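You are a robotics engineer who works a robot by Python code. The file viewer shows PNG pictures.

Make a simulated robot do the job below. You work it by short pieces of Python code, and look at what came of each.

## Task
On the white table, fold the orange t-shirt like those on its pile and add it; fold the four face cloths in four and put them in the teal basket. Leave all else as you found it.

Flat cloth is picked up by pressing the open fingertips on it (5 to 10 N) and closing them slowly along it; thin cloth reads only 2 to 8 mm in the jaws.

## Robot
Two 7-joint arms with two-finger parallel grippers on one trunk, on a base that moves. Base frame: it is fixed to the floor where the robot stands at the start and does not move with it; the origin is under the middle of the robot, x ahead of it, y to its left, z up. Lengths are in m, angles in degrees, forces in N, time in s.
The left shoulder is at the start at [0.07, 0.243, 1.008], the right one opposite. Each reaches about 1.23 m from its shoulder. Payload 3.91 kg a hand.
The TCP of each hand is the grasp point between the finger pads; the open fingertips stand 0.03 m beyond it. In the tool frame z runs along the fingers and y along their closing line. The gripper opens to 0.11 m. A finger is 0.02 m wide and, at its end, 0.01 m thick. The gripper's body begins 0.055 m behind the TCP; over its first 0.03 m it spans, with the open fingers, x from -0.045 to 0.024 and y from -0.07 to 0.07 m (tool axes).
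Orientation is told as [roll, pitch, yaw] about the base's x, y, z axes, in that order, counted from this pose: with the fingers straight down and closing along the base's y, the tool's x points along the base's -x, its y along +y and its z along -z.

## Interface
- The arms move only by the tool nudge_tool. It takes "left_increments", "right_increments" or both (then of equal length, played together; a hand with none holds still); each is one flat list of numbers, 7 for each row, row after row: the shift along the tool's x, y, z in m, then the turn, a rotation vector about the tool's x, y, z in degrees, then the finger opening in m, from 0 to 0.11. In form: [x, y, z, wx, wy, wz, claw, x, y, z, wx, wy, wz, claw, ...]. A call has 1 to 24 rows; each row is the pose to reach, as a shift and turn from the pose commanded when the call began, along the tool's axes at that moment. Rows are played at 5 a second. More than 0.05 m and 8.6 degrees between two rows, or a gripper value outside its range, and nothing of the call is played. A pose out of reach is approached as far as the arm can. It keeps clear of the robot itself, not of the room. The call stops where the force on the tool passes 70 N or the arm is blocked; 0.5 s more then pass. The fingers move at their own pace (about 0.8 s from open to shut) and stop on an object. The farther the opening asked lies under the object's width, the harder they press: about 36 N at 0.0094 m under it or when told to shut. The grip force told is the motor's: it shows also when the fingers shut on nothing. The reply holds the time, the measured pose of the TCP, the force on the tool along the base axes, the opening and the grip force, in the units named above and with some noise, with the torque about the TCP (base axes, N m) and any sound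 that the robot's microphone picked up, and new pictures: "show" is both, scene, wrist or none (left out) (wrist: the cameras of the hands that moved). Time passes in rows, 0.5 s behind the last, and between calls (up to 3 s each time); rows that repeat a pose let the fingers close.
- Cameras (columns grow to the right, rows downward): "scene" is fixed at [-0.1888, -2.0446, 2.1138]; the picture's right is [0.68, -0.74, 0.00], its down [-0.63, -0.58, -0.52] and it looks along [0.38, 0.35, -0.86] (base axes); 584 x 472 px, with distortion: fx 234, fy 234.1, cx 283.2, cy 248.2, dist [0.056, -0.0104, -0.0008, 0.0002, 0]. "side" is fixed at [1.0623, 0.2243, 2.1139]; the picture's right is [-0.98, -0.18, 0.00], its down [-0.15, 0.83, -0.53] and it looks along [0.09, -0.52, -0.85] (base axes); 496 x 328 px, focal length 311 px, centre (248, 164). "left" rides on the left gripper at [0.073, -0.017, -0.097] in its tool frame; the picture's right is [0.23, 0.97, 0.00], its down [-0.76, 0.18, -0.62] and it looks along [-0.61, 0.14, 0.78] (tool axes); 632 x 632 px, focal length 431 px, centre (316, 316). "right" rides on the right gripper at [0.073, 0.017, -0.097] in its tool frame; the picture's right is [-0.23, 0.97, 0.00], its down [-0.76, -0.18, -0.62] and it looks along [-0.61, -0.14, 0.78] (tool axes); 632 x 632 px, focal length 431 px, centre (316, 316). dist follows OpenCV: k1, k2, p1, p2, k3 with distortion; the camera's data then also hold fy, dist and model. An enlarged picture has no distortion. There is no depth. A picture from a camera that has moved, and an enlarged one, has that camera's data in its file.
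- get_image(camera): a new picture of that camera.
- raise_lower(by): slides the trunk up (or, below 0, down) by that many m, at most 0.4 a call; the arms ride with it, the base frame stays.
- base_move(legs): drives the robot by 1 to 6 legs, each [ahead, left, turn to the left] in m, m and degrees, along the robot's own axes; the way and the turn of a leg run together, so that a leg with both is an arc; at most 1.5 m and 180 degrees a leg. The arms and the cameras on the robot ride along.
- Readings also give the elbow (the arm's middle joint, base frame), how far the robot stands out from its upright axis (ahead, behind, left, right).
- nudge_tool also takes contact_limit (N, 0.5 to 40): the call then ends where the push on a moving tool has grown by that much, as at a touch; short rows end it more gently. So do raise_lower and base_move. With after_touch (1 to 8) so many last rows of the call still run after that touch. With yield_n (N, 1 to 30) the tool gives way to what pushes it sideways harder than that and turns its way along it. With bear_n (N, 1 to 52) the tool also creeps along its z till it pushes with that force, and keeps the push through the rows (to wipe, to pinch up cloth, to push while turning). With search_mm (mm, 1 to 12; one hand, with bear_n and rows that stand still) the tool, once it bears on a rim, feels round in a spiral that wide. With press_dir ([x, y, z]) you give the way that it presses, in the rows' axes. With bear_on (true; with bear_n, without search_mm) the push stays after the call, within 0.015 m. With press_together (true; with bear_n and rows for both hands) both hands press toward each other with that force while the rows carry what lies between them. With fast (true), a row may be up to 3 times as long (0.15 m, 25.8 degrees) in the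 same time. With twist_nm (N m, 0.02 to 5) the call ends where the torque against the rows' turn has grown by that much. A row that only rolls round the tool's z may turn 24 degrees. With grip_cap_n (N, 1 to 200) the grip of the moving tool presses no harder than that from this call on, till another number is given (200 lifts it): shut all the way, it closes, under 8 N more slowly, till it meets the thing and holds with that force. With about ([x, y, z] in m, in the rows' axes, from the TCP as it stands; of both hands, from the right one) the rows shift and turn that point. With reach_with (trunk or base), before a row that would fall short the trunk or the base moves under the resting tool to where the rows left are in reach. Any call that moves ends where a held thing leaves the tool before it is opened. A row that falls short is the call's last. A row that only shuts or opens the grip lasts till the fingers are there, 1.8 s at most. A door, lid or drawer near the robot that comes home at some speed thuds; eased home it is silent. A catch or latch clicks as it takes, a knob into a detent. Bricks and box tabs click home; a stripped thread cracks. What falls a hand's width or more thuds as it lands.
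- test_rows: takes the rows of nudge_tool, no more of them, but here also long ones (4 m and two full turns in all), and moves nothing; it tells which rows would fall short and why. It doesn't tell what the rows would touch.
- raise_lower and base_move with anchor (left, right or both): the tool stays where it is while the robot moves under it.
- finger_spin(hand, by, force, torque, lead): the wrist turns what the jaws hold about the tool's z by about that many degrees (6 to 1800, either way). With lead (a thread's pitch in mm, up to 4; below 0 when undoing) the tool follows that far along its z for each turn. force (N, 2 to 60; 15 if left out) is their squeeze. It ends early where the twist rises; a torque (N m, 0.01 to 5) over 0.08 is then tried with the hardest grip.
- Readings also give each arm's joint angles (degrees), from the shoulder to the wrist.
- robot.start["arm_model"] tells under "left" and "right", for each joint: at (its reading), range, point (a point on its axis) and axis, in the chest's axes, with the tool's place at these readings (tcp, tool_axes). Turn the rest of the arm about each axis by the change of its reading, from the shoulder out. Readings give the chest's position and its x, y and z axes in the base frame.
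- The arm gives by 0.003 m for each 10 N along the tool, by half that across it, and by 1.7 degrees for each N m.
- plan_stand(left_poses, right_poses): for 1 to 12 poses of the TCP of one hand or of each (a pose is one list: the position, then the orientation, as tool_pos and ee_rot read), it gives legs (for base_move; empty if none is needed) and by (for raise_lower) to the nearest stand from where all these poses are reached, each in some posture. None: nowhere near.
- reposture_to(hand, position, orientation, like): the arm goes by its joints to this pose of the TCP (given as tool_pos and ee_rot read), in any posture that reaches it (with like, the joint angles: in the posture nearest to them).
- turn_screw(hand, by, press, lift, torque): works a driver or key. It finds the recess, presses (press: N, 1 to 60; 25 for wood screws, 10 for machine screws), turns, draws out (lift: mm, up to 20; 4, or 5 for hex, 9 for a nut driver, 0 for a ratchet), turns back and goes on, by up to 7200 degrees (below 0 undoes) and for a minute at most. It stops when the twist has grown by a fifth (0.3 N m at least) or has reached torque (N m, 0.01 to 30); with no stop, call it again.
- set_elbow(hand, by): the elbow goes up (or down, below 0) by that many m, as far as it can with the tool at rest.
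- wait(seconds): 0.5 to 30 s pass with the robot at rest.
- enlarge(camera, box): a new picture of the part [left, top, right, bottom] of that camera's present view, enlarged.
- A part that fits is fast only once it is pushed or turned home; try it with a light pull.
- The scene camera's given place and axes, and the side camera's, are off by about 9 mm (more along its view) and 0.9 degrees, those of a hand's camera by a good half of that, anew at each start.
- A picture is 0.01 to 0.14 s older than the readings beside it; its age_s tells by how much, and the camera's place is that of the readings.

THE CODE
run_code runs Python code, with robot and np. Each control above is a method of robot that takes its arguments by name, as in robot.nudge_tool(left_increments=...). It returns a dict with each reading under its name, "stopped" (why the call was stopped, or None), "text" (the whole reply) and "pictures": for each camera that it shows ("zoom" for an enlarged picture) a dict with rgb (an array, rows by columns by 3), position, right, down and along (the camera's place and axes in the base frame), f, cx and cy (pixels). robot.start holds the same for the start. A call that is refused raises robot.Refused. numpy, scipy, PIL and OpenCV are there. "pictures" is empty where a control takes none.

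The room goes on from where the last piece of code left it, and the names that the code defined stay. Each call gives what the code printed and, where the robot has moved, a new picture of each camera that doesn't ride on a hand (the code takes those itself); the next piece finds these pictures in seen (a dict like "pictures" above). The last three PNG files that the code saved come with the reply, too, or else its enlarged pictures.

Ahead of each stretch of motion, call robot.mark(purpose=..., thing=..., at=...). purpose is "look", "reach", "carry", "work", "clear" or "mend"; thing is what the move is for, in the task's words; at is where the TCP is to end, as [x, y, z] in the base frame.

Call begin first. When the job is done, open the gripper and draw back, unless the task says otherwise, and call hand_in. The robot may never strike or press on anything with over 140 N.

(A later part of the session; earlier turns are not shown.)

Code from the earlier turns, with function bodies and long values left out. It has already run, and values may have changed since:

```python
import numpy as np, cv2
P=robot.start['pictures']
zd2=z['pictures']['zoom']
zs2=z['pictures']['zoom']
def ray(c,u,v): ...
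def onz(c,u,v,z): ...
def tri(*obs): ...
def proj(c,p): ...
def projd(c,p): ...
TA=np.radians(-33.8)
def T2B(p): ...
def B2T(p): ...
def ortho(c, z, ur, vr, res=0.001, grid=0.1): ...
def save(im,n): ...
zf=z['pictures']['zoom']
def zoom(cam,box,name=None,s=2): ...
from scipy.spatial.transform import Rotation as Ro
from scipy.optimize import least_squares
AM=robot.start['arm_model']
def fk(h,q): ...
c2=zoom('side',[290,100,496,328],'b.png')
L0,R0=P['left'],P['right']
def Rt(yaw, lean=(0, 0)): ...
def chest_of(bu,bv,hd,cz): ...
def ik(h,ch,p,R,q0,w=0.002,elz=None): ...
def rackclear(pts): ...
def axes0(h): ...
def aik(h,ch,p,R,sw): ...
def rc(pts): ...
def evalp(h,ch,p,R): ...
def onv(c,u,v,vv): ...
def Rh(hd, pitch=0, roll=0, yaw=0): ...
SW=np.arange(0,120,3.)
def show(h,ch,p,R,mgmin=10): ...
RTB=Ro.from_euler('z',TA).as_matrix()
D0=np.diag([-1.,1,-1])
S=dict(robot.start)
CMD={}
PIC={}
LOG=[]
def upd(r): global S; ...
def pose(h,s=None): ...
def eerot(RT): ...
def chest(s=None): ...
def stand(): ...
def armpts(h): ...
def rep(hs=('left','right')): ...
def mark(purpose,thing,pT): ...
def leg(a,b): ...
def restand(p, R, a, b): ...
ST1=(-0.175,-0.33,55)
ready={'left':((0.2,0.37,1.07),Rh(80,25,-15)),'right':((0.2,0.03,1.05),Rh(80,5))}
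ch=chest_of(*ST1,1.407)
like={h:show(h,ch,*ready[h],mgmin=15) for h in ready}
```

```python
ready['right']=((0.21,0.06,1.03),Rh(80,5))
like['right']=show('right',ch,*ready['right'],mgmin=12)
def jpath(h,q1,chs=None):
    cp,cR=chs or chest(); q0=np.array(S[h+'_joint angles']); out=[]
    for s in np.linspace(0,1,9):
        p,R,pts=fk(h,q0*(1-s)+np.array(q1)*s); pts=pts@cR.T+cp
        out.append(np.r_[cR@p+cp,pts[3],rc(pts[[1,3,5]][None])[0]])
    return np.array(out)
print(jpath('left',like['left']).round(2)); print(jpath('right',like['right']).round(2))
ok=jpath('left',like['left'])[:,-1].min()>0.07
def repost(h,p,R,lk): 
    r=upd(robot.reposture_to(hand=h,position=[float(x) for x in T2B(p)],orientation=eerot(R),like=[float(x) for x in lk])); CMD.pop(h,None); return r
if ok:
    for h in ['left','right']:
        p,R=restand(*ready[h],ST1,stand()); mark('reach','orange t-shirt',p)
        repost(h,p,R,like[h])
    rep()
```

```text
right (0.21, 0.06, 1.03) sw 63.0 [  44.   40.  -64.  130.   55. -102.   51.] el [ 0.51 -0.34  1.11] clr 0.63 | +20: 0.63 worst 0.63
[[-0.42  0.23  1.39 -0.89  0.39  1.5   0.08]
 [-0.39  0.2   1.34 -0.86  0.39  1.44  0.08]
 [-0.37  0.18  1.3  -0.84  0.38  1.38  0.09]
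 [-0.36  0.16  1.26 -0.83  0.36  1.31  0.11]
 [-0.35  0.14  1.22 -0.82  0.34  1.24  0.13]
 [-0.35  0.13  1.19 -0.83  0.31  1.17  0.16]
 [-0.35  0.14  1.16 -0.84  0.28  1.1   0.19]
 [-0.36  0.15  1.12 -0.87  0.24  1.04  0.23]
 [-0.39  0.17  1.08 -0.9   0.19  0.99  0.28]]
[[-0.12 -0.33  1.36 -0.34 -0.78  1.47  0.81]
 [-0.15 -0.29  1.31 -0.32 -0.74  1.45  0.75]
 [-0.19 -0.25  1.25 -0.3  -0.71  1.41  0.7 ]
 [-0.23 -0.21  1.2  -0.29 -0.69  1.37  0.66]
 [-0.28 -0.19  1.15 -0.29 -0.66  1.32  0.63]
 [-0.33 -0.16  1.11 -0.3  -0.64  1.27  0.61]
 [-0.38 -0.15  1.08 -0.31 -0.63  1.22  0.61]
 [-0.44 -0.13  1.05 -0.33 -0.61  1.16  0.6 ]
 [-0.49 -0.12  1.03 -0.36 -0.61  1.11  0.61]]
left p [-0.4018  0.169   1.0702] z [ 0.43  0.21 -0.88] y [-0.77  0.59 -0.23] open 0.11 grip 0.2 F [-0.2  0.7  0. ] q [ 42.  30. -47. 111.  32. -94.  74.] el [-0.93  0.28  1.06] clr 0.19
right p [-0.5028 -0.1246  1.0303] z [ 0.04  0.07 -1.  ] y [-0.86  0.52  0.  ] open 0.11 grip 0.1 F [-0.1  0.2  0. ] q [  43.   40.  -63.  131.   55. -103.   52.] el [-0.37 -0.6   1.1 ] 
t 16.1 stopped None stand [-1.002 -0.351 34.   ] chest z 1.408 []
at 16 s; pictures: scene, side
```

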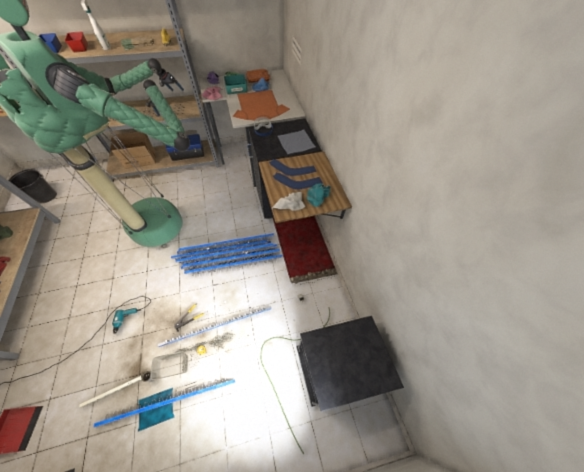

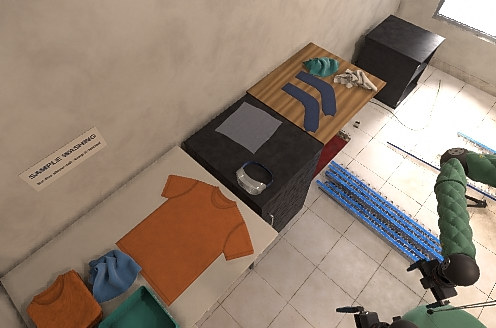

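```python
REF={'side_shirt':zoom('side',[105,135,290,315]),'side_pile':zoom('side',[0,230,190,328]),'scene_tab':zoom('scene',[195,60,312,140]),'scene_left':zoom('scene',[195,62,280,112])}
def hcam(h):
    c=robot.get_image(camera=h)['pictures'][h]; c=dict(c); c['pose']=pose(h); return c
HC=[hcam('left'),hcam('right')]
mid=(-0.58,-0.295,45)
mark('reach','orange t-shirt',ready['left'][0])
legs=[leg(stand(),mid),leg(mid,ST1)]; print(legs)
upd(robot.base_move(legs=legs)); rep(); print(S['text'])
HC+= [hcam('left'),hcam('right')]
save(np.hstack([HC[0]['rgb'],HC[1]['rgb']]),'a.png');save(np.hstack([HC[2]['rgb'],HC[3]['rgb']]),'b.png')
```

```text
[[0.3619380497616088, -0.2261449661496684, 11.0], [0.23381407944087335, -0.3331682750656234, 10.0]]
left p [0.1983 0.3686 1.0711] z [ 0.33  0.35 -0.88] y [-0.93  0.28 -0.23] open 0.11 grip 0.0 F [-0.4  0.8  0.1] q [ 42.  30. -47. 111.  32. -94.  74.] el [-0.34  0.29  1.06] clr 0.18
right p [0.2076 0.0577 1.031 ] z [ 0.02  0.08 -1.  ] y [-0.98  0.18  0.  ] open 0.11 grip 0.1 F [-0.1  0.4 -0.1] q [  43.   40.  -63.  131.   54. -103.   52.] el [ 0.5  -0.34  1.1 ] 
t 22.8 stopped None stand [-0.174 -0.327 54.7  ] chest z 1.4081 []
t: 22.8
left_tool_pos: [1.3968, -0.07, 1.0711]
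left_ee_rot: [-14.8, -24.8, 45.6]
left_wrist_force: [0.1, 0.9, 0.1]
left_ft_torque: [-0.1, 0.0, -0.05]
left_opening: 0.11
left_finger_force: 0.0
left_joint angles: [41.5, 29.6, -47.0, 111.0, 31.7, -93.9, 73.6]
left_elbow: [0.908, 0.159, 1.063]
right_tool_pos: [1.2316, -0.3335, 1.031]
right_ee_rot: [0.0, -4.9, 45.9]
right_wrist_force: [0.1, 0.4, -0.1]
right_ft_torque: [-0.06, 0.02, 0.0]
right_opening: 0.11
right_finger_force: 0.1
right_joint angles: [43.3, 39.8, -63.4, 130.8, 54.5, -103.2, 51.7]
right_elbow: [1.254, -0.833, 1.103]
trunk travel left (down, up): [-0.854, 0.086]
robot x, y, heading: [0.7008, -0.4407, 20.9]
stands out: [0.83, 0.27, 0.58, 0.66]
chest position: [0.7071, -0.4365, 1.4081]
chest axes: [[0.9351, 0.3544, -0.0078], [-0.3544, 0.9351, -0.0006], [0.0071, 0.0033, 1.0]]
at 23 s; pictures: scene, side, a.png, b.png
```

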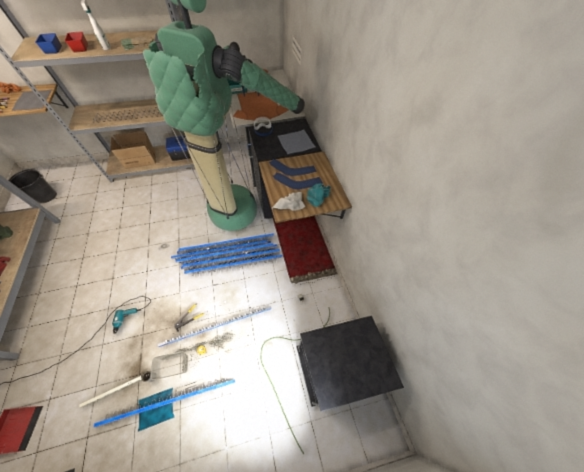

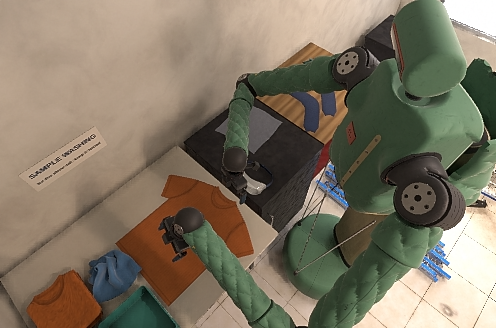

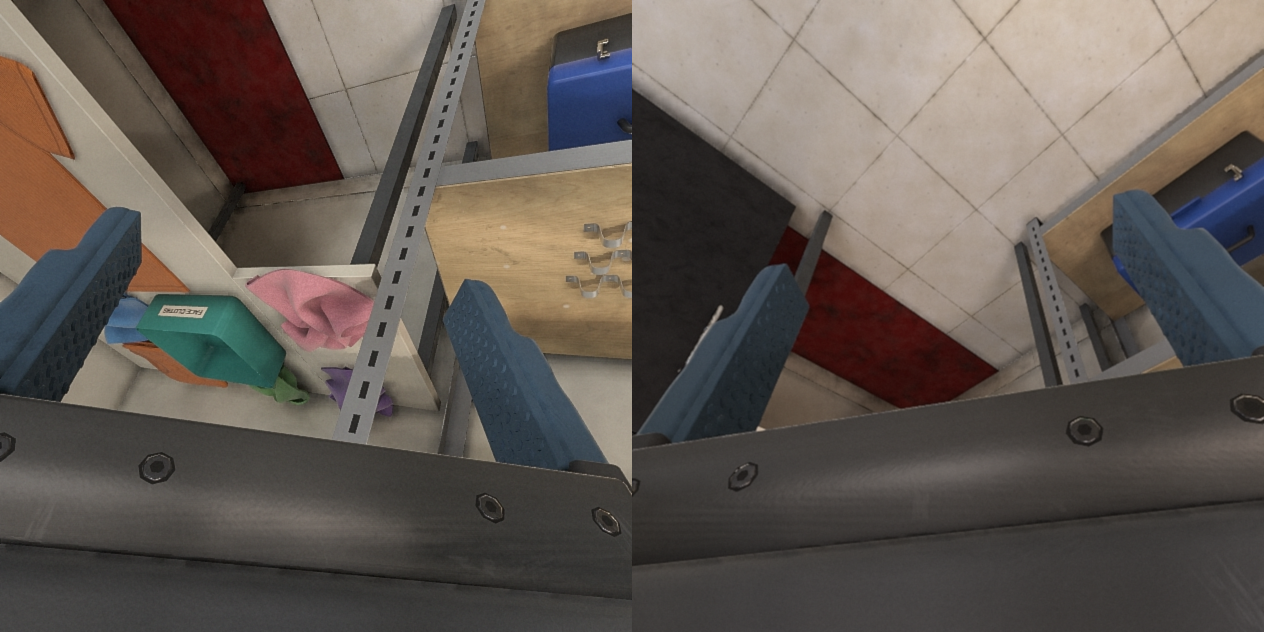

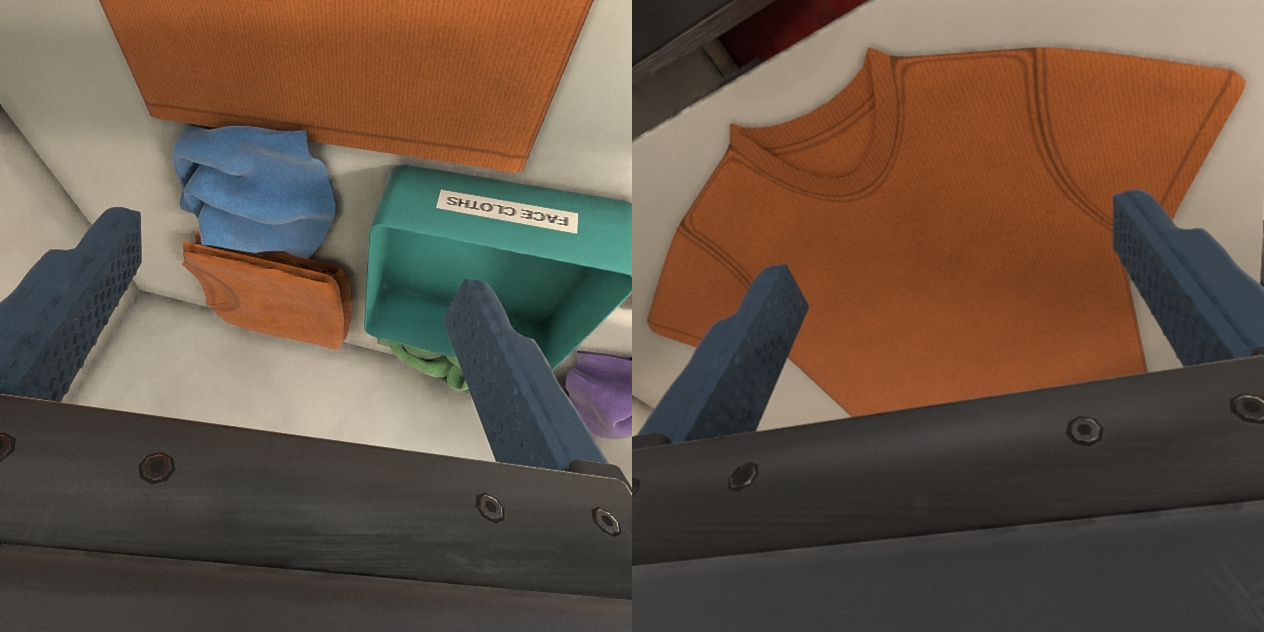

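```python
def crops(items,name,half=30,s=4,cols=6):
    tiles=[]
    for lab,c,u,v in items:
        im=cv2.copyMakeBorder(c['rgb'],half,half,half,half,cv2.BORDER_CONSTANT)
        iu,iv=int(round(u)),int(round(v)); t=im[iv:iv+2*half,iu:iu+2*half]
        t=cv2.resize(t,None,fx=s,fy=s,interpolation=cv2.INTER_CUBIC)
        x,y=int((u-iu+half)*s),int((v-iv+half)*s)
        cv2.drawMarker(t,(x,y),(0,255,0),cv2.MARKER_CROSS,10,1); cv2.putText(t,lab,(3,14),0,0.45,(255,255,0),1); tiles.append(t)
    while len(tiles)%cols: tiles.append(np.zeros_like(tiles[0]))
    save(np.vstack([np.hstack(tiles[i:i+cols]) for i in range(0,len(tiles),cols)]),name)
ims=[]
for c in HC[2:4]:
    im=c['rgb'].copy(); p,R=c['pose']
    for sy in (-1,1):
        for x in (-0.01,0.01):
            for y in (0.055,0.065):
                uv=proj(c,T2B(p+R@np.array([x,sy*y,0.03]))); cv2.circle(im,(int(uv[0]),int(uv[1])),2,(255,255,0),-1)
    ims.append(im)
save(cv2.resize(np.hstack(ims)[120:400],None,fx=1.5,fy=1.5),'a.png')
save(cv2.resize(REF['side_shirt']['rgb'],None,fx=2,fy=2,interpolation=cv2.INTER_CUBIC),'b.png')
save(cv2.resize(REF['scene_tab']['rgb'],None,fx=2,fy=2,interpolation=cv2.INTER_CUBIC),'c.png')
print(REF['side_shirt']['rgb'].shape,REF['scene_tab']['rgb'].shape)
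```

```text
(328, 496, 3) (475, 584, 3)
at 23 s; pictures: a.png, b.png, c.png
```

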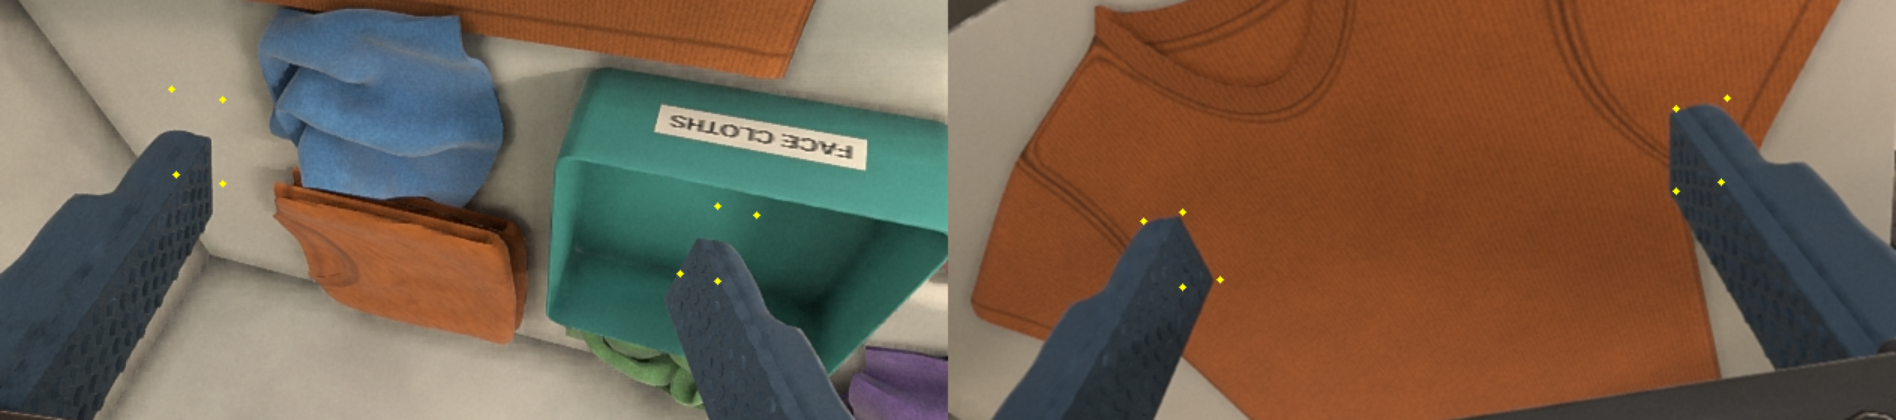

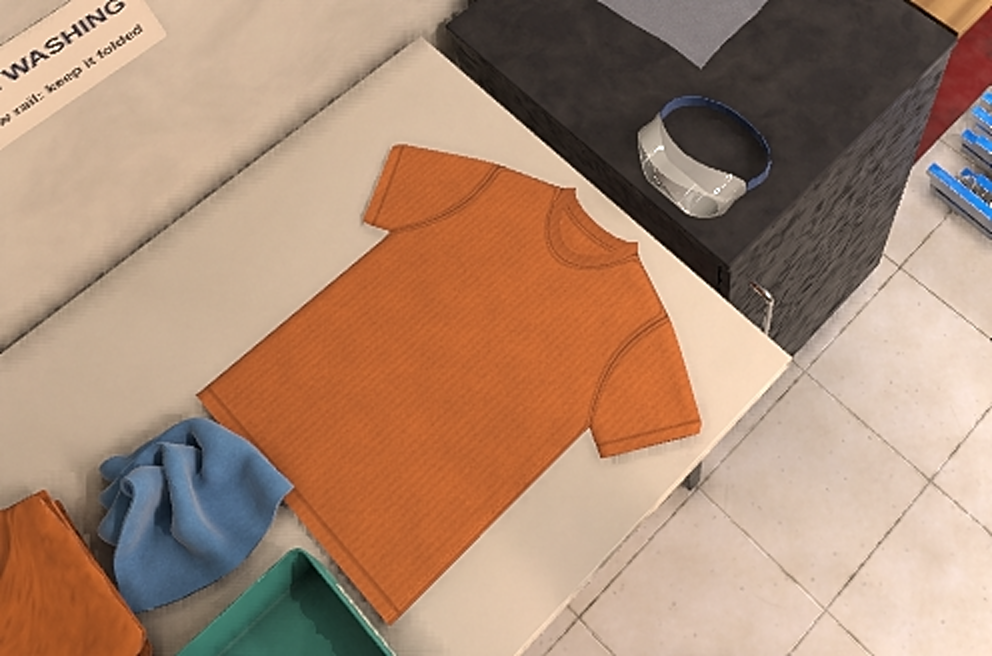

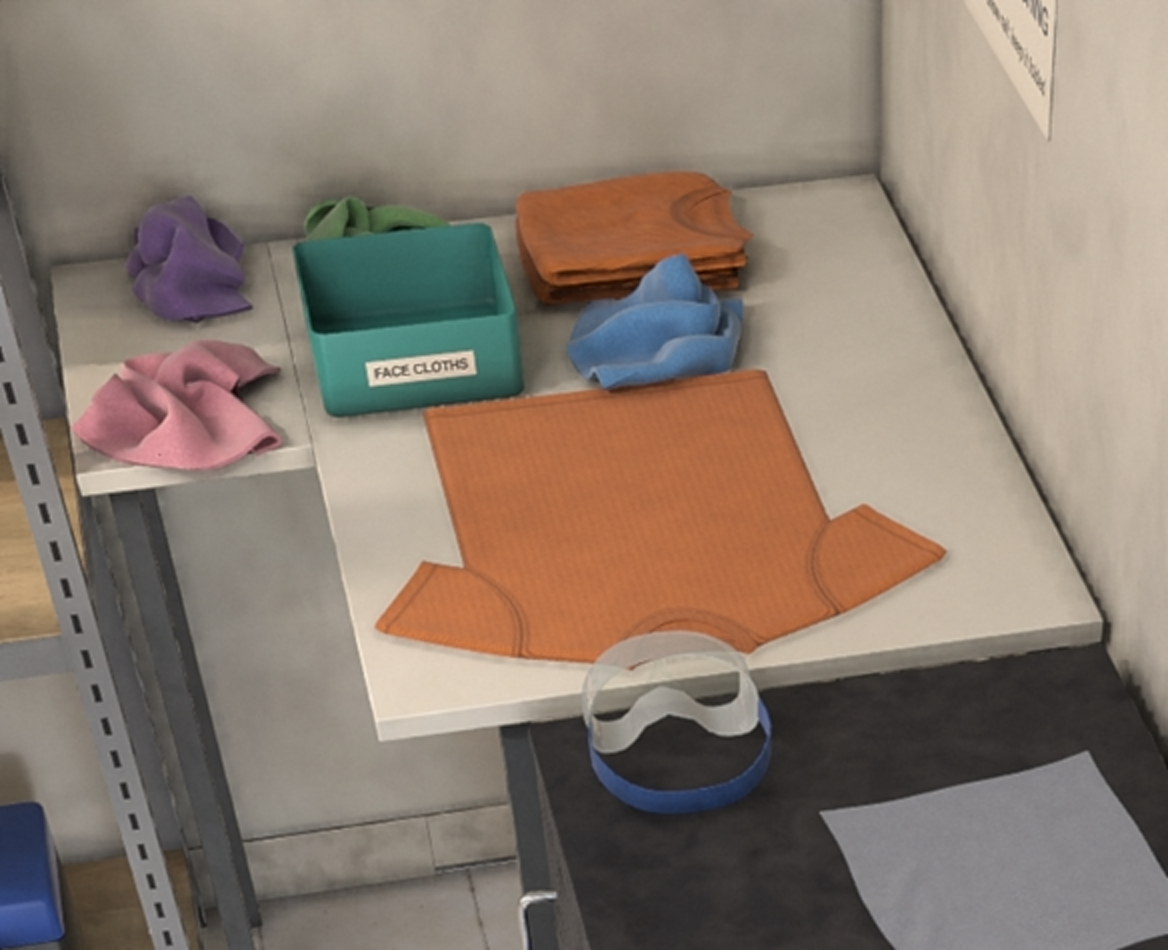

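```python
sd=REF['side_shirt']; sc=REF['scene_tab']
L0=dict(L0);R0=dict(R0); L0['pose']=pose('left',robot.start); R0['pose']=pose('right',robot.start)
OBS=[]
def add(cam,c,d,s=1):
    for k,(u,v) in d.items(): OBS.append((k,cam,c,u/s,v/s))
add('side',sd,dict(hemW=(197,396),hemF=(391,624),slW1=(397,144),slW2=(363,221),pitW=(388,232),seamW=(501,166),colW=(575,188),colF=(638,243),seamF=(668,316),slF1=(702,430),slF2=(602,458),pitF=(590,428),tabW=(424,36),tabF=(792,360),xblue=(293,488)),2)
add('scene',sc,dict(hemF=(424,408),hemW=(765,370),pitW=(830,521),slW2=(865,504),slW1=(947,552),seamW=(839,614),seamF=(524,656),slF1=(375,627),slF2=(424,562),pitF=(465,569),tabF=(377,722),tabW=(1102,622),tabFar=(875,174),tabIn=(313,447),tabOut=(78,477),tabLf=(51,267),xblue=(610,390)),2)
add('left',HC[2],dict(hemW=(152,117),hemF=(520,172),tabFar=(137,290),xblue=(306,131)))
add('right',HC[3],dict(colF=(237,47),colW=(99,123),seamF=(404,47),seamW=(48,226),slF1=(613,78),slW1=(16,323)))
add('left',HC[0],dict(hemF=(190,291),slF2=(74,158),tabIn=(237,276),tabLf=(437,409),fcarpet=(344,180)))
add('left',L0,dict(fcarpet=(314,353)))
add('right',HC[1],dict(fcarpet=(366,371)))
# floor tile crossings, named by the map
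def tile_guess(c,u,v):
    p=B2T(onz(c,u,v,0)); return 'f%d_%d'%(round((p[0]-0.11)/0.3),round((p[1]-0.05)/0.3)),p
for cam,c,lst,s in [('left',L0,[(273,132),(163,18),(368,28),(196,213),(255,305)],1),('right',HC[1],[(268,132),(355,41),(175,27),(431,133),(346,205)],1),('right',R0,[(358,0.5),(182,96),(309,141),(494,45)],1),('left',HC[0],[(348,88)],1),('side',c2,[(550,389),(474,476),(657,478),(582,568),(371,389)],2),('scene',zf,[(407,516),(535,498),(657,477),(409,599),(538,580),(672,557),(411,690),(542,666)],2)]:
    for u,v in lst:
        k,p=tile_guess(c,u/s,v/s); print(cam,k,p.round(3)); OBS.append((k,cam,c,u/s,v/s))
crops([(k+' '+cam,c,u,v) for k,cam,c,u,v in OBS if cam in('left','right')],'a.png',half=20,s=4,cols=8)
crops([(k+' '+cam,c,u,v) for k,cam,c,u,v in OBS if cam not in('left','right')],'b.png',half=12,s=7,cols=8)
```

```text
left f-1_1 [-0.186  0.329  0.   ]
left f-1_0 [-0.183  0.019  0.   ]
left f-2_1 [-0.482  0.321  0.   ]
left f0_1 [0.117 0.331 0.   ]
left f0_2 [0.232 0.647 0.   ]
right f-1_0 [-0.201  0.04   0.   ]
right f-2_0 [-0.49   0.044  0.   ]
right f-1_-1 [-0.225 -0.251  0.   ]
right f-2_1 [-0.497  0.335  0.   ]
right f-1_1 [-0.207  0.334  0.   ]
right f-1_-1 [-0.173 -0.26   0.   ]
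right f0_-2 [ 0.122 -0.555  0.   ]
right f0_-1 [ 0.112 -0.258  0.   ]
right f-1_0 [-0.205  0.035  0.   ]
left f0_2 [0.109 0.636 0.   ]
side f-1_-2 [-0.21  -0.562  0.   ]
side f-1_-1 [-0.203 -0.267  0.   ]
side f-2_-2 [-0.51  -0.557  0.   ]
side f-2_-1 [-0.495 -0.273  0.   ]
side f0_-1 [ 0.104 -0.259  0.   ]
scene f-3_0 [-0.778  0.159  0.   ]
scene f-2_0 [-0.396  0.144  0.   ]
scene f0_0 [-0.019  0.146  0.   ]
scene f-3_-1 [-0.776 -0.173  0.   ]
scene f-2_-1 [-0.413 -0.188  0.   ]
scene f0_-1 [-0.024 -0.192  0.   ]
scene f-3_-2 [-0.774 -0.496  0.   ]
scene f-2_-2 [-0.427 -0.498  0.   ]
at 23 s; pictures: a.png, b.png
```

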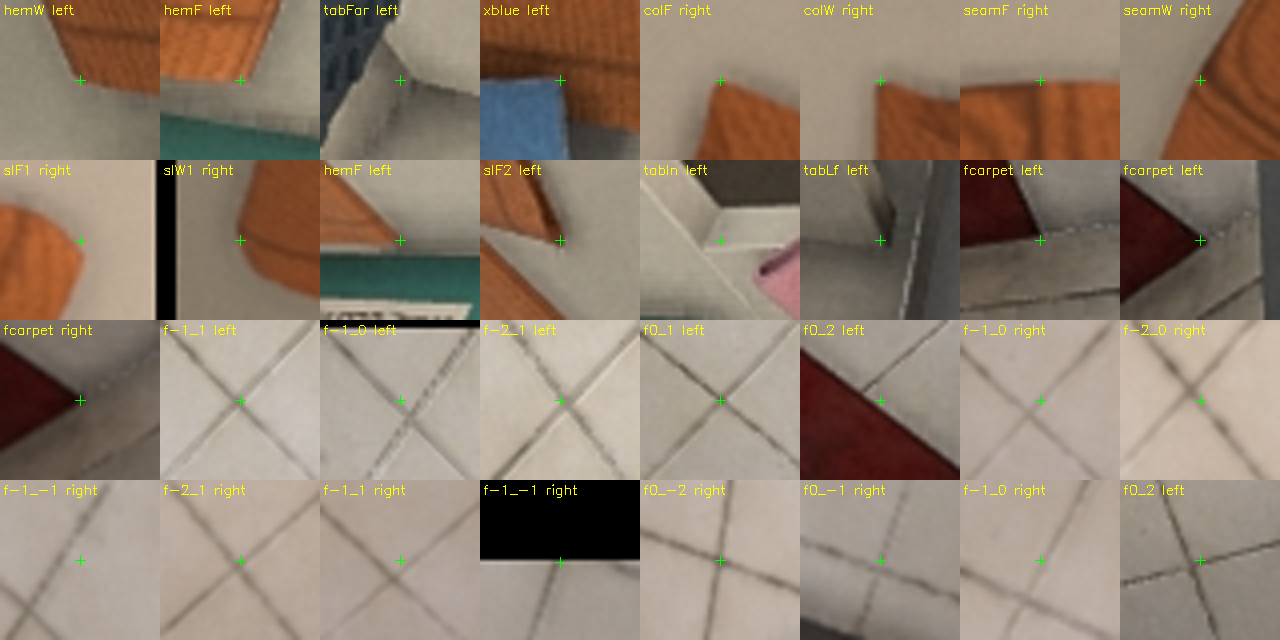

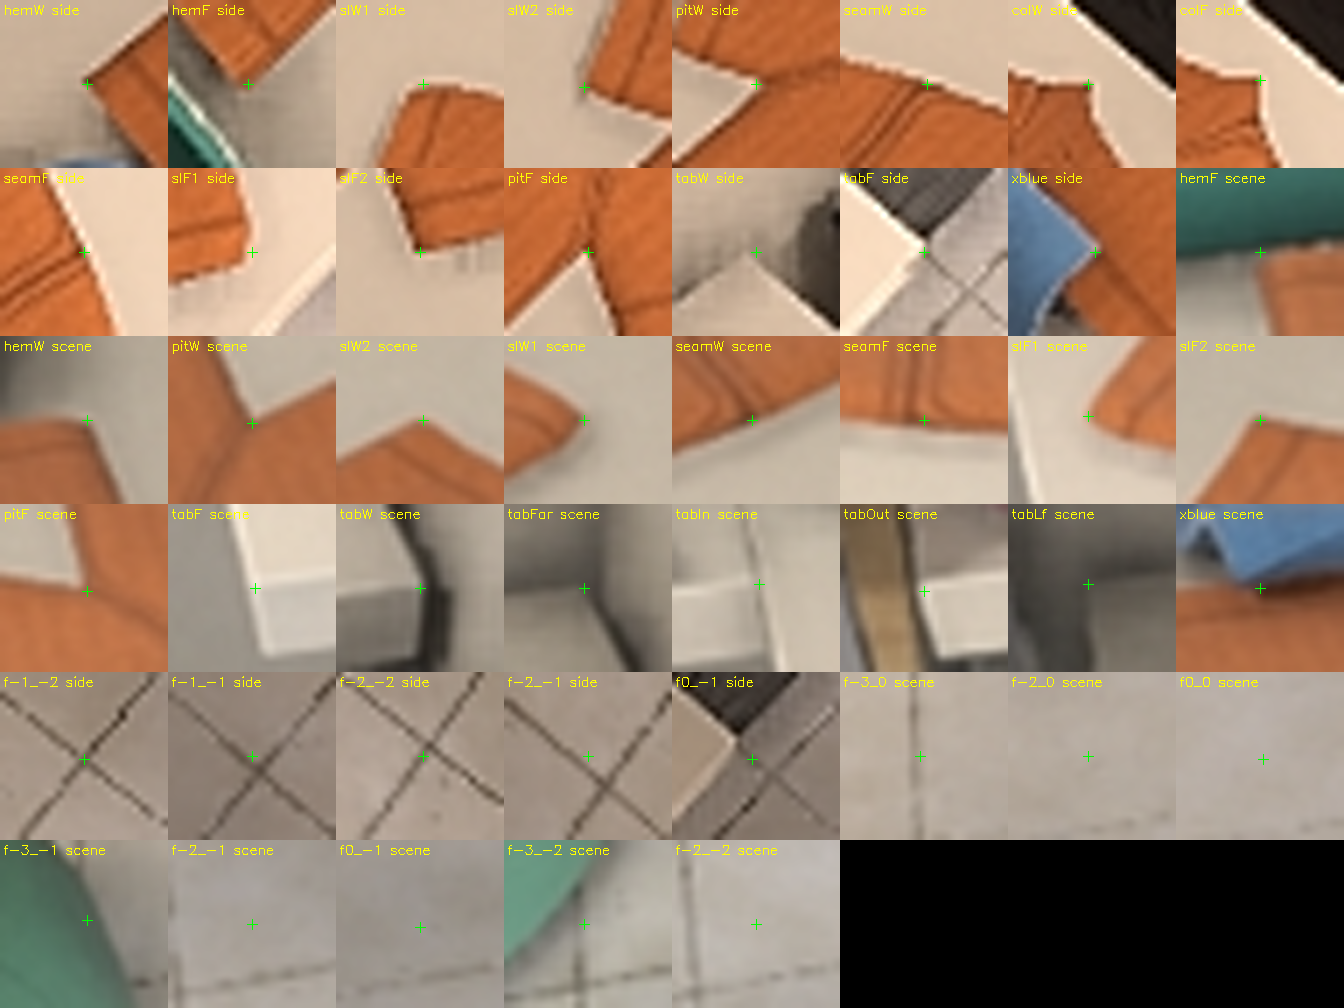

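```python
fix={('f-1_0','left',163):(1.5,4.5),('f-2_1','left',368):(1.5,.5),('f0_2','left',255):None,('f-1_0','right',268):(-1.5,3.5),('f-1_-1','right',175):(-14,12.5),('f-2_1','right',431):(0,1),('f-1_1','right',346):(-1,3.5),('f-1_-1','right',358):None,('f0_-2','right',182):(-.5,1.5),('f0_-1','right',309):(-1,4),('f-1_0','right',494):(-2.5,10),('f0_2','left',348):(-1.5,.5),
('f-1_-1','side',237):(.8,1.6),('f-2_-2','side',328):(1,-1),('f-2_-1','side',291):(2.6,4.3),('f0_-1','side',185):(2.5,2),('xblue','scene',305):(-2,-1.2),('tabLf','scene',25):(0,-1),('tabIn','left',237):(-4,2),('tabFar','left',137):(2,2),('tabLf','left',437):(2,1)}
O2=[]
for k,cam,c,u,v in OBS:
    if cam=='scene' and k[0]=='f': continue
    f=fix.get((k,cam,int(u)),(0,0))
    if f is None: continue
    O2.append((k,cam,c,u+f[0],v+f[1]))
for i,uu in [(0,0.13),(-1,-0.175),(-2,-0.477)]:
    for j,vv in [(0,0.055),(-1,-0.25),(-2,-0.555)]:
        uv=proj(zf,T2B([uu,vv,0])); O2.append(('f%d_%d'%(i,j),'scene',zf,uv[0],uv[1]))
FING={'left':[((.01,-1),(140,211)),((-.01,-1),(141,262)),((.01,1),(466,279)),((-.01,1),(444,319))],'right':[((.01,-1),(154,264)),((-.01,-1),(176,306)),((.01,1),(481,196)),((-.01,1),(482,248))]}
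CAL={k:np.zeros(6) for k in ['left','right','side','scene']}
def cal(c,cam,x=None):
    x=CAL[cam] if x is None else x
    A=np.stack([c['right'],c['down'],c['along']],1).astype(float); A2=A@Ro.from_rotvec(x[3:]).as_matrix()
    d=dict(c); d['position']=np.array(c['position'])+A@x[:3]; d['right'],d['down'],d['along']=A2.T; return d
def bundle(O2,ztab=None):
    names=sorted({o[0] for o in O2}); cams=['left','right','side','scene']
    init=[]
    for n in names:
        o=[q for q in O2 if q[0]==n][0]; init.append(onz(o[2],o[3],o[4],0 if n[0]=='f' else 0.805))
    x0=np.r_[np.zeros(24),0.80,0.004,0.009,0.028,0.055,np.ravel(init)]
    def f(x,verbose=False):
        C={k:x[6*i:6*i+6] for i,k in enumerate(cams)}; zt,th,fx,fz,fy=x[24:29]; X=dict(zip(names,x[29:].reshape(-1,3))); r=[]
        for k,cam,c,u,v in O2:
            e=proj(cal(c,cam,C[cam]),X[k])-[u,v]; r+=list(e/(1.5 if cam in('left','right') else 0.8))
            if verbose and np.abs(e).max()>2: print(k,cam,e.round(1))
        for h,c in [('left',HC[2]),('right',HC[3])]:
            p,R=c['pose']
            for (a,b),uv in FING[h]:
                e=proj(cal(c,h,C[h]),T2B(p+R@np.array([np.sign(a)*fx,b*fy,fz])))-uv; r+=list(e/2.5)
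                if verbose: print('fing',h,e.round(1))
        for n in names:
            if n[0]=='f': r.append(X[n][2]/0.002)
            elif n[:3]=='tab': r.append((X[n][2]-zt)/0.001)
            elif n[0]!='x': r.append((X[n][2]-zt-th)/0.001)
        for k in cams:
            s=(0.004,0.006) if k in('left','right') else (0.009,0.012)
            r+=list(C[k][:3]/s[0])+list(C[k][3:]/s[1])
        r+=[(th-0.003)/0.002,(fx-0.009)/0.002,(fz-0.029)/0.002,(fy-0.055)/0.001]
        if ztab: r.append((zt-ztab)/0.0007)
        return np.array(r)
    s=least_squares(f,x0,loss='soft_l1',x_scale=0.01); f(s.x,True)
    for i,k in enumerate(cams): CAL[k]=s.x[6*i:6*i+6]; print(k,(CAL[k][:3]*1000).round(1),np.degrees(CAL[k][3:]).round(2))
    print(s.x[24:29]); X={n:B2T(p) for n,p in zip(names,s.x[29:].reshape(-1,3))}
    for n in names:
        if n[0]!='f': print(n,X[n].round(4))
    return X
X=bundle(O2)
```

```text
slW1 right [-0.5  3.1]
fing left [0.2 0.5]
fing left [-0.1 -0.3]
fing left [ 0.  -0.4]
fing left [ 0.1 -0. ]
fing right [-0.1  0. ]
fing right [0.5 0.1]
fing right [ 0.6 -0.2]
fing right [-0.6 -0.2]
left [ 1.7 -5.5 -3.4] [0.02 0.54 0.11]
right [ 2.4  1.8 -1.4] [ 0.42 -0.34 -0.25]
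side [-4.5 -1.6 -4.4] [ 0.47 -0.41 -0.3 ]
scene [-2.5 -2.2 14.6] [-0.22 -0.11 -0.62]
[0.7981 0.0045 0.0093 0.0282 0.0551]
colF [0.2428 0.0197 0.8026]
colW [0.3576 0.0213 0.8025]
hemF [0.1124 0.5195 0.8032]
hemW [0.4737 0.525  0.8026]
pitF [0.1136 0.2243 0.802 ]
pitW [0.481  0.2319 0.8022]
seamF [0.1447 0.0627 0.8027]
seamW [0.4541 0.0685 0.8026]
slF1 [0.0181 0.1372 0.803 ]
slF2 [0.0769 0.2395 0.8029]
slW1 [0.5783 0.1443 0.8027]
slW2 [0.5193 0.2471 0.8029]
tabF [ 0.0003 -0.0029  0.7978]
tabFar [0.6876 0.9356 0.7982]
tabIn [-0.0077  0.4865  0.7978]
tabLf [-0.2507  0.9229  0.798 ]
tabOut [-0.2453  0.4787  0.7981]
tabW [0.6977 0.0047 0.7983]
xblue [0.3008 0.507  0.811 ]
at 23 s; pictures: none, as the robot has not moved
```

```python
ZT=0.798
sp=cal(REF['side_pile'],'side'); sl=cal(REF['scene_left'],'scene'); h2=cal(HC[2],'left'); h0=cal(HC[0],'left')
print('collar tip',*[B2T(x) if i==0 else x for i,x in enumerate(tri((cal(zd2,'side'),349/2,281/2),(h2,182,263),(cal(zs2,'scene'),477,158)))])
ims=[]
for z in (0.85,0.865):
    ims.append(np.hstack([ortho(c,z,(0.15,0.6),(0.6,1.0),0.001,0.05) for c in (sp,sl,h2)]))
save(np.vstack(ims),'a.png')
ims=[]
for z in (0.90,0.915):
    ims.append(np.hstack([ortho(c,z,(-0.05,0.3),(0.48,0.85),0.001,0.05) for c in (sp,sl,h2,h0)]))
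save(np.vstack(ims),'b.png')
```

```text
collar tip [0.5094 0.751  0.8287] [0.0018, 0.0007, 0.0018]
at 23 s; pictures: a.png, b.png
```

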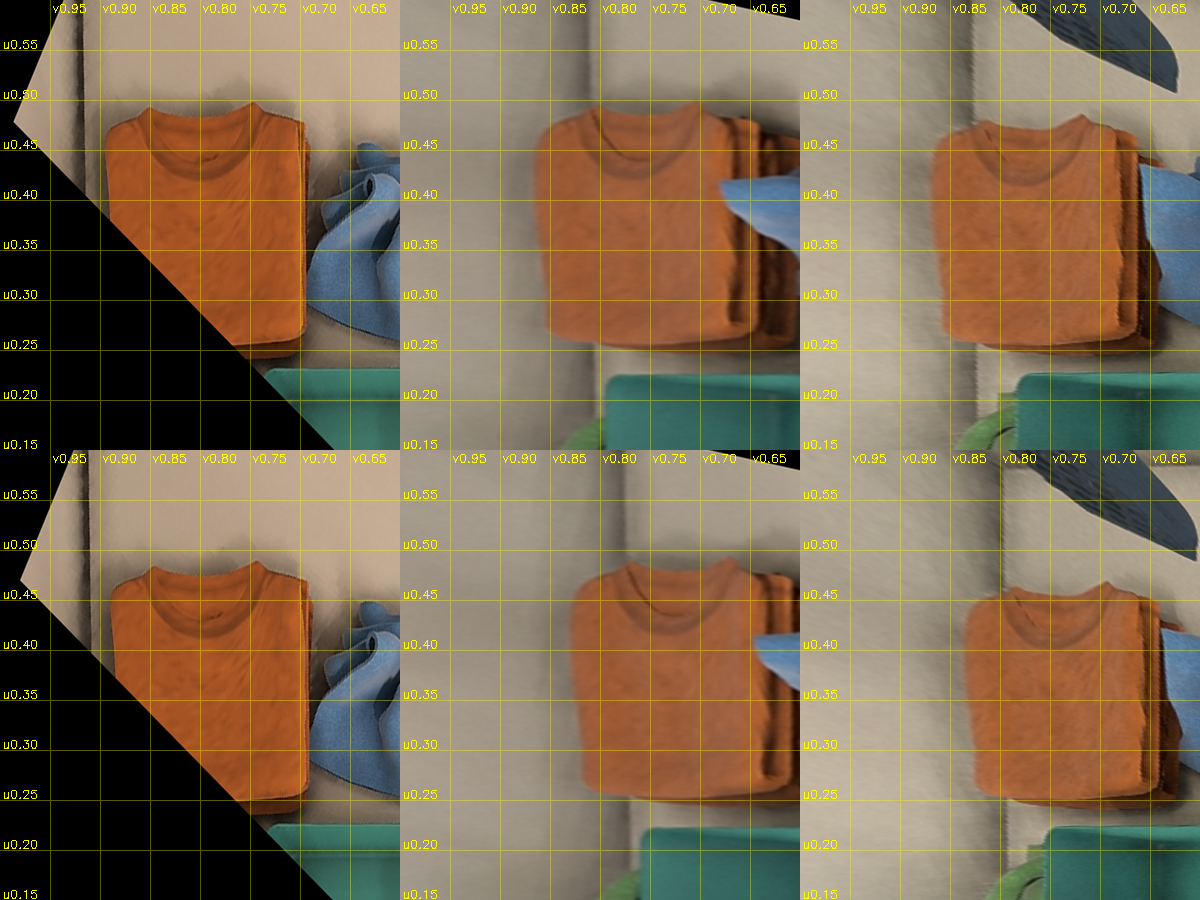

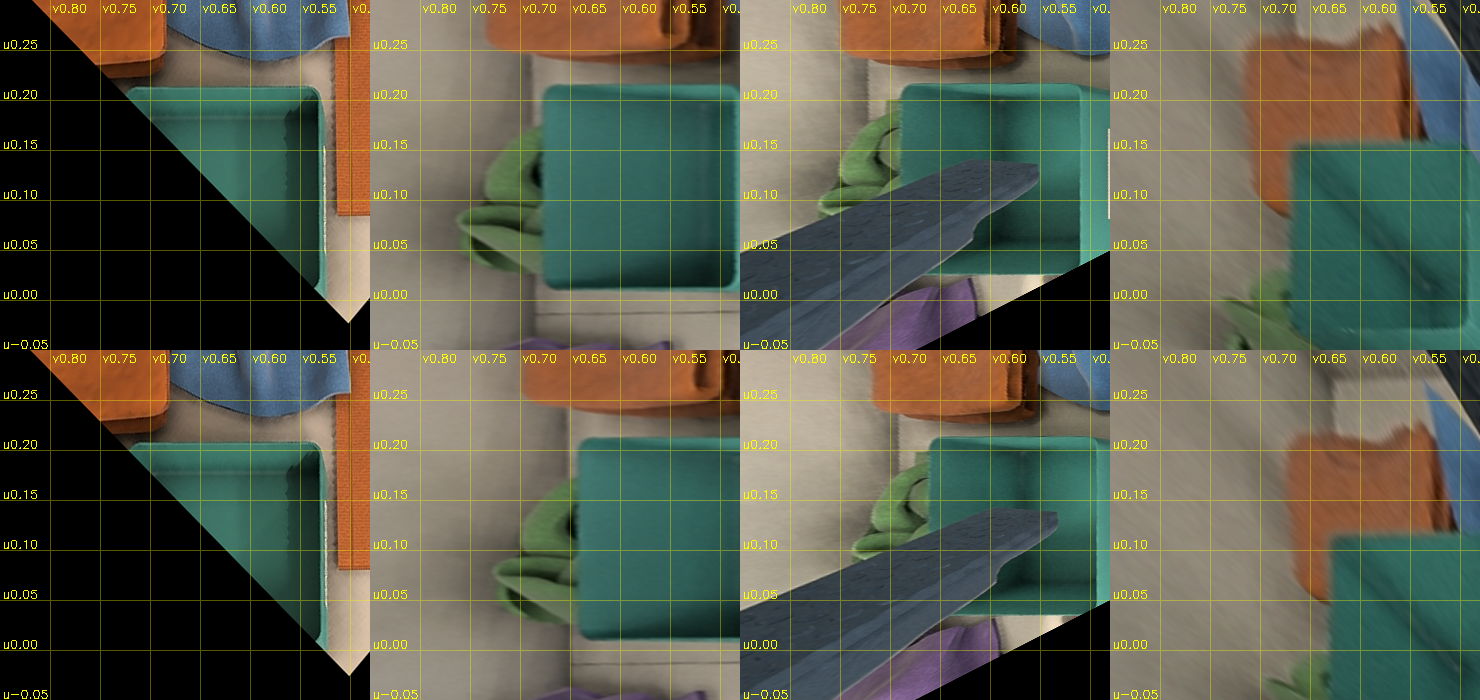

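```python
from scipy.interpolate import PchipInterpolator
from scipy.spatial.transform import Slerp
OPEN={'left':0.11,'right':0.11}
def plan(wps,v=0.04,w=7.0,ease=0.25,nmin=2,n=None):
    """wps: {hand:[(p,R,open),...]} equal lengths; returns {hand:[(p,R,open)] per row}"""
    full={h:[(*pose(h),OPEN[h])]+[(np.array(p,float),R,o) for p,R,o in l] for h,l in wps.items()}
    K=len(next(iter(full.values()))); seg=np.zeros(K-1)
    for h,l in full.items():
        for i in range(K-1):
            seg[i]=max(seg[i],np.linalg.norm(l[i+1][0]-l[i][0])/v,np.degrees(Ro.from_matrix(l[i+1][1]@l[i][1].T).magnitude())/w,abs(l[i+1][2]-l[i][2])/0.03,1e-3)
    kn=np.r_[0,np.cumsum(seg)]
    N=n or max(nmin,int(np.ceil(kn[-1]/(1-ease*0.8))))
    while True:
        t=np.linspace(0,1,400); vel=np.minimum(1,np.minimum(t,1-t)/max(ease,1e-6)*0.8+0.2); s=np.r_[0,np.cumsum((vel[1:]+vel[:-1])/2)]; s/=s[-1]
        ss=np.interp(np.arange(1,N+1)/N,t,s)*kn[-1]; ss[-1]=kn[-1]; out={}; ok=True
        for h,l in full.items():
            Pp=PchipInterpolator(kn,np.array([x[0] for x in l]))(ss); Rr=Slerp(kn,Ro.from_matrix([x[1] for x in l]))(np.clip(ss,0,kn[-1])).as_matrix(); Oo=np.interp(ss,kn,[x[2] for x in l])
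            out[h]=list(zip(Pp,Rr,Oo))
            pp=np.vstack([l[0][0],Pp]); RR=np.concatenate([l[0][1][None],Rr])
            if np.linalg.norm(np.diff(pp,axis=0),axis=1).max()>0.0485 or np.degrees(Ro.from_matrix(RR[1:]@np.transpose(RR[:-1],(0,2,1))).magnitude()).max()>8.3: ok=False
        if ok: return out
        N+=1
def torows(h,l):
    p0,R0_=pose(h); r=[]
    for p,R,o in l: r+=list(R0_.T@(p-p0))+list(Ro.from_matrix(R0_.T@R).as_rotvec(degrees=True))+[float(np.clip(o,0,0.11))]
    return [float(x) for x in r]
def jac(h,q):
    p,R,_=fk(h,q); J=np.zeros((6,7))
    for i in range(7):
        dq=np.array(q,float); dq[i]+=0.01; p2,R2,_=fk(h,dq); J[:3,i]=(p2-p)/np.radians(0.01); J[3:,i]=Ro.from_matrix(R2@R.T).as_rotvec()/np.radians(0.01)
    return p,R,J
def simq(h,l,q0=None,chs=None):
    cp,cR=chs or chest(); q=np.array(S[h+'_joint angles'] if q0 is None else q0,float); Q=[];E=[];C=[];er=0
    for p,R,o in l:
        pl=cR.T@(p-cp); Rl=cR.T@R
        for it in range(4):
            pp,RR,J=jac(h,q); e=np.r_[pl-pp,Ro.from_matrix(Rl@RR.T).as_rotvec()]
            q=q+np.degrees(J.T@np.linalg.solve(J@J.T+1e-4*np.eye(6),e))
        pp,RR,pts=fk(h,q); er=max(er,np.linalg.norm(pp-pl)); pts=pts@cR.T+cp; Q.append(q.copy());E.append(pts[3]);C.append(rc(pts[[1,3,5]][None])[0])
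    return np.array(Q),np.array(E),np.array(C),er
def check(pl,test=True):
    for h,l in pl.items():
        Q,E,C,er=simq(h,l); lo,hi=np.array(AM[h]['range']).T; mg=np.minimum(Q-lo,hi-Q)
        print(h,len(l),'rows; qend',Q[-1].round(),'margin',mg.min(0).round(),'err %.3f'%er,'el end',E[-1].round(2),'el zmin %.2f umax %.2f'%(E[:,2].min(),E[:,0].max()),('clr %.2f'%C.min()) if h=='left' else '')
    if test:
        n=len(next(iter(pl.values()))); idx=np.unique(np.linspace(0,n-1,min(n,24)).round().astype(int))
        print(robot.test_rows(**{h+'_increments':torows(h,[l[i] for i in idx]) for h,l in pl.items()})['text'][:600])
def run(pl,**kw):
    n=len(next(iter(pl.values()))); k=int(np.ceil(n/24)); cuts=np.linspace(0,n,k+1).round().astype(int)
    for a,b in zip(cuts[:-1],cuts[1:]):
        r=upd(robot.nudge_tool(**{h+'_increments':torows(h,l[a:b]) for h,l in pl.items()},**kw))
        for h,l in pl.items(): OPEN[h]=l[b-1][2]
        if r['stopped']: print('STOPPED',r['stopped']); break
    return r
def tip(u,v,z,R): # TCP so that the fingertips' middle is at (u,v) and their lowest corner at height z
    return np.array([u,v,z+0.009*abs(R[2,0])])-R[:,2]*0.029
RL=Rh(90.7,15); RR=Rh(90.7,3)
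gL=(0.191,0.500); gR=(0.197,0.073)
pl=plan({'left':[(tip(*gL,ZT+0.09,RL)+[0,-0.03,0],RL,0.06),(tip(*gL,ZT+0.02,RL),RL,0.05)],'right':[(tip(*gR,ZT+0.09,RR),RR,0.06),(tip(*gR,ZT+0.02,RR),RR,0.05)]},v=0.035)
check(pl)
mark('reach','orange t-shirt',pl['left'][-1][0]); run(pl); rep()
print('pred',simq('left',pl['left'][-1:])[0].round())
a,b=hcam('left'),hcam('right'); save(np.hstack([a['rgb'],b['rgb']]),'a.png')
```

```text
left 10 rows; qend [ 41.  23. -50.  76.  29. -88.  73.] margin [107.  46.  97.  36. 132.  20.  96.] err 0.000 el end [-0.28  0.27  1.04] el zmin 1.04 umax -0.28 clr 0.17
right 10 rows; qend [ 37.  38. -73. 116.  44. -88.  35.] margin [103.  61.  74.  15. 110.  13. 122.] err 0.000 el end [ 0.47 -0.36  1.06] el zmin 1.06 umax 0.50 
every row is in reach
left p [0.1926 0.4921 0.848 ] z [-0.01  0.26 -0.97] y [-1.   -0.01  0.01] open 0.0502 grip 0.1 F [-0.3  0.1  0.2] q [ 41.  23. -50.  78.  30. -89.  74.] el [-0.28  0.27  1.04] clr 0.18
right p [0.1979 0.0723 0.8469] z [-0.    0.05 -1.  ] y [-1.   -0.02  0.  ] open 0.0518 grip 0.1 F [ 0.   0.  -0.1] q [ 37.  38. -73. 117.  44. -89.  36.] el [ 0.47 -0.36  1.06] 
t 26.0 stopped None stand [-0.174 -0.327 54.7  ] chest z 1.4072 []
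pred [[ 41.  23. -50.  77.  30. -88.  73.]]
at 26 s; pictures: scene, side, a.png
```

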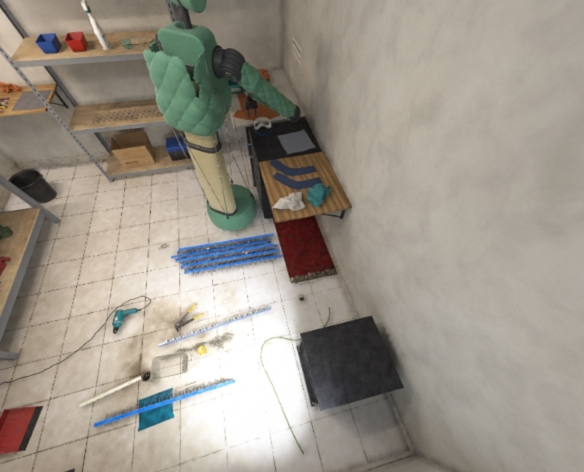

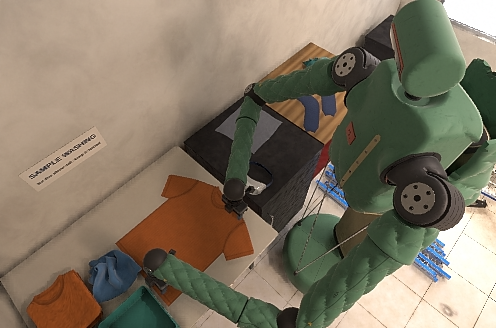

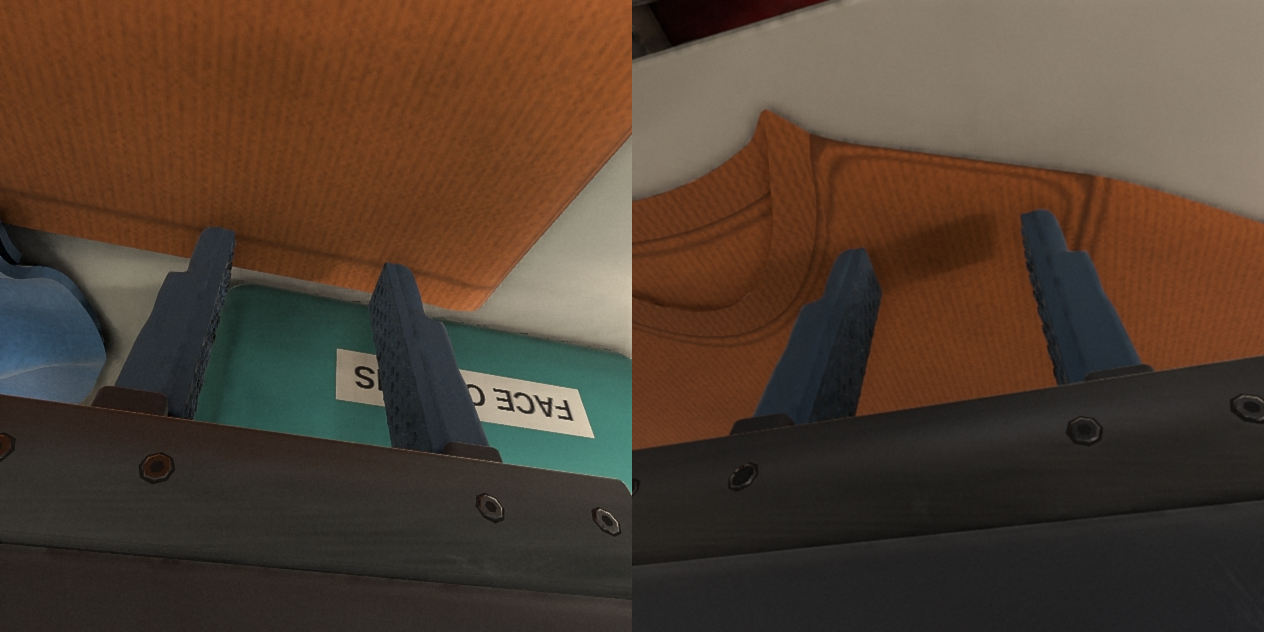

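```python
def pinch(tg,F=7,hold=4,step=0.006,down=3,**kw):
    """tg {h:(p,R)}: go to p in 'down' rows, bear, close slowly"""
    pl={}; m=max(int(np.ceil(OPEN[h]/step)) for h in tg)
    for h,(p,R) in tg.items():
        p0,R0_=pose(h); o=OPEN[h]; sl=Slerp([0,1],Ro.from_matrix([R0_,R]))
        fr=[1-(1-(i+1)/down)**1.6 for i in range(down)]
        l=[(p0+(p-p0)*f,sl(f).as_matrix(),o) for f in fr]+[(p,R,o)]*hold
        for i in range(m):
            oo=o*(1-(i+1)/m); l.append((p,R,oo if oo>0.007 else 0.0))
        l+=[(p,R,0.0)]*2; pl[h]=l
    assert len(l)<=24,len(l)
    return run(pl,bear_n=F,**kw)
def both(name='a.png'):
    a,b=hcam('left'),hcam('right'); save(np.hstack([a['rgb'],b['rgb']]),name); return cal(a,'left'),cal(b,'right')
mark('reach','orange t-shirt',tip(*gL,ZT,RL))
r=pinch({'left':(tip(*gL,ZT+0.005,RL),RL),'right':(tip(*gR,ZT+0.005,RR),RR)}); rep(); print(r['text'][:300])
both(); zoom('side',[105,155,290,315],'b.png');
```

```text
left p [0.1921 0.4931 0.8341] z [ 0.    0.26 -0.97] y [-1.   -0.01 -0.  ] open 0.0065 grip 16.2 F [-1.2  0.5  5.3] q [ 40.  23. -50.  77.  29. -87.  73.] el [-0.28  0.26  1.04] clr 0.18
right p [0.1973 0.0726 0.8324] z [ 0.    0.05 -1.  ] y [-1.   -0.01 -0.01] open 0.004 grip 35.9 F [ 0.8 -0.8  6.7] q [ 36.  37. -73. 116.  43. -88.  36.] el [ 0.46 -0.36  1.05] 
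t 45.6 stopped None stand [-0.174 -0.327 54.7  ] chest z 1.4073 []
t: 45.6
left_tool_pos: [1.461, 0.0369, 0.8341]
left_ee_rot: [-0.2, -14.9, 56.8]
left_wrist_force: [-0.7, 1.1, 5.3]
left_mean force: [-0.32, 0.45, 7.41]
left_ft_torque: [-0.02, -0.01, 0.0]
left_opening: 0.0065
left_finger_force: 16.2
left_joint angles: [40.5, 22.7, -49.6, 76.7, 28.9, -86.8, 72.8]
lef
at 46 s; pictures: scene, side, a.png, b.png
```

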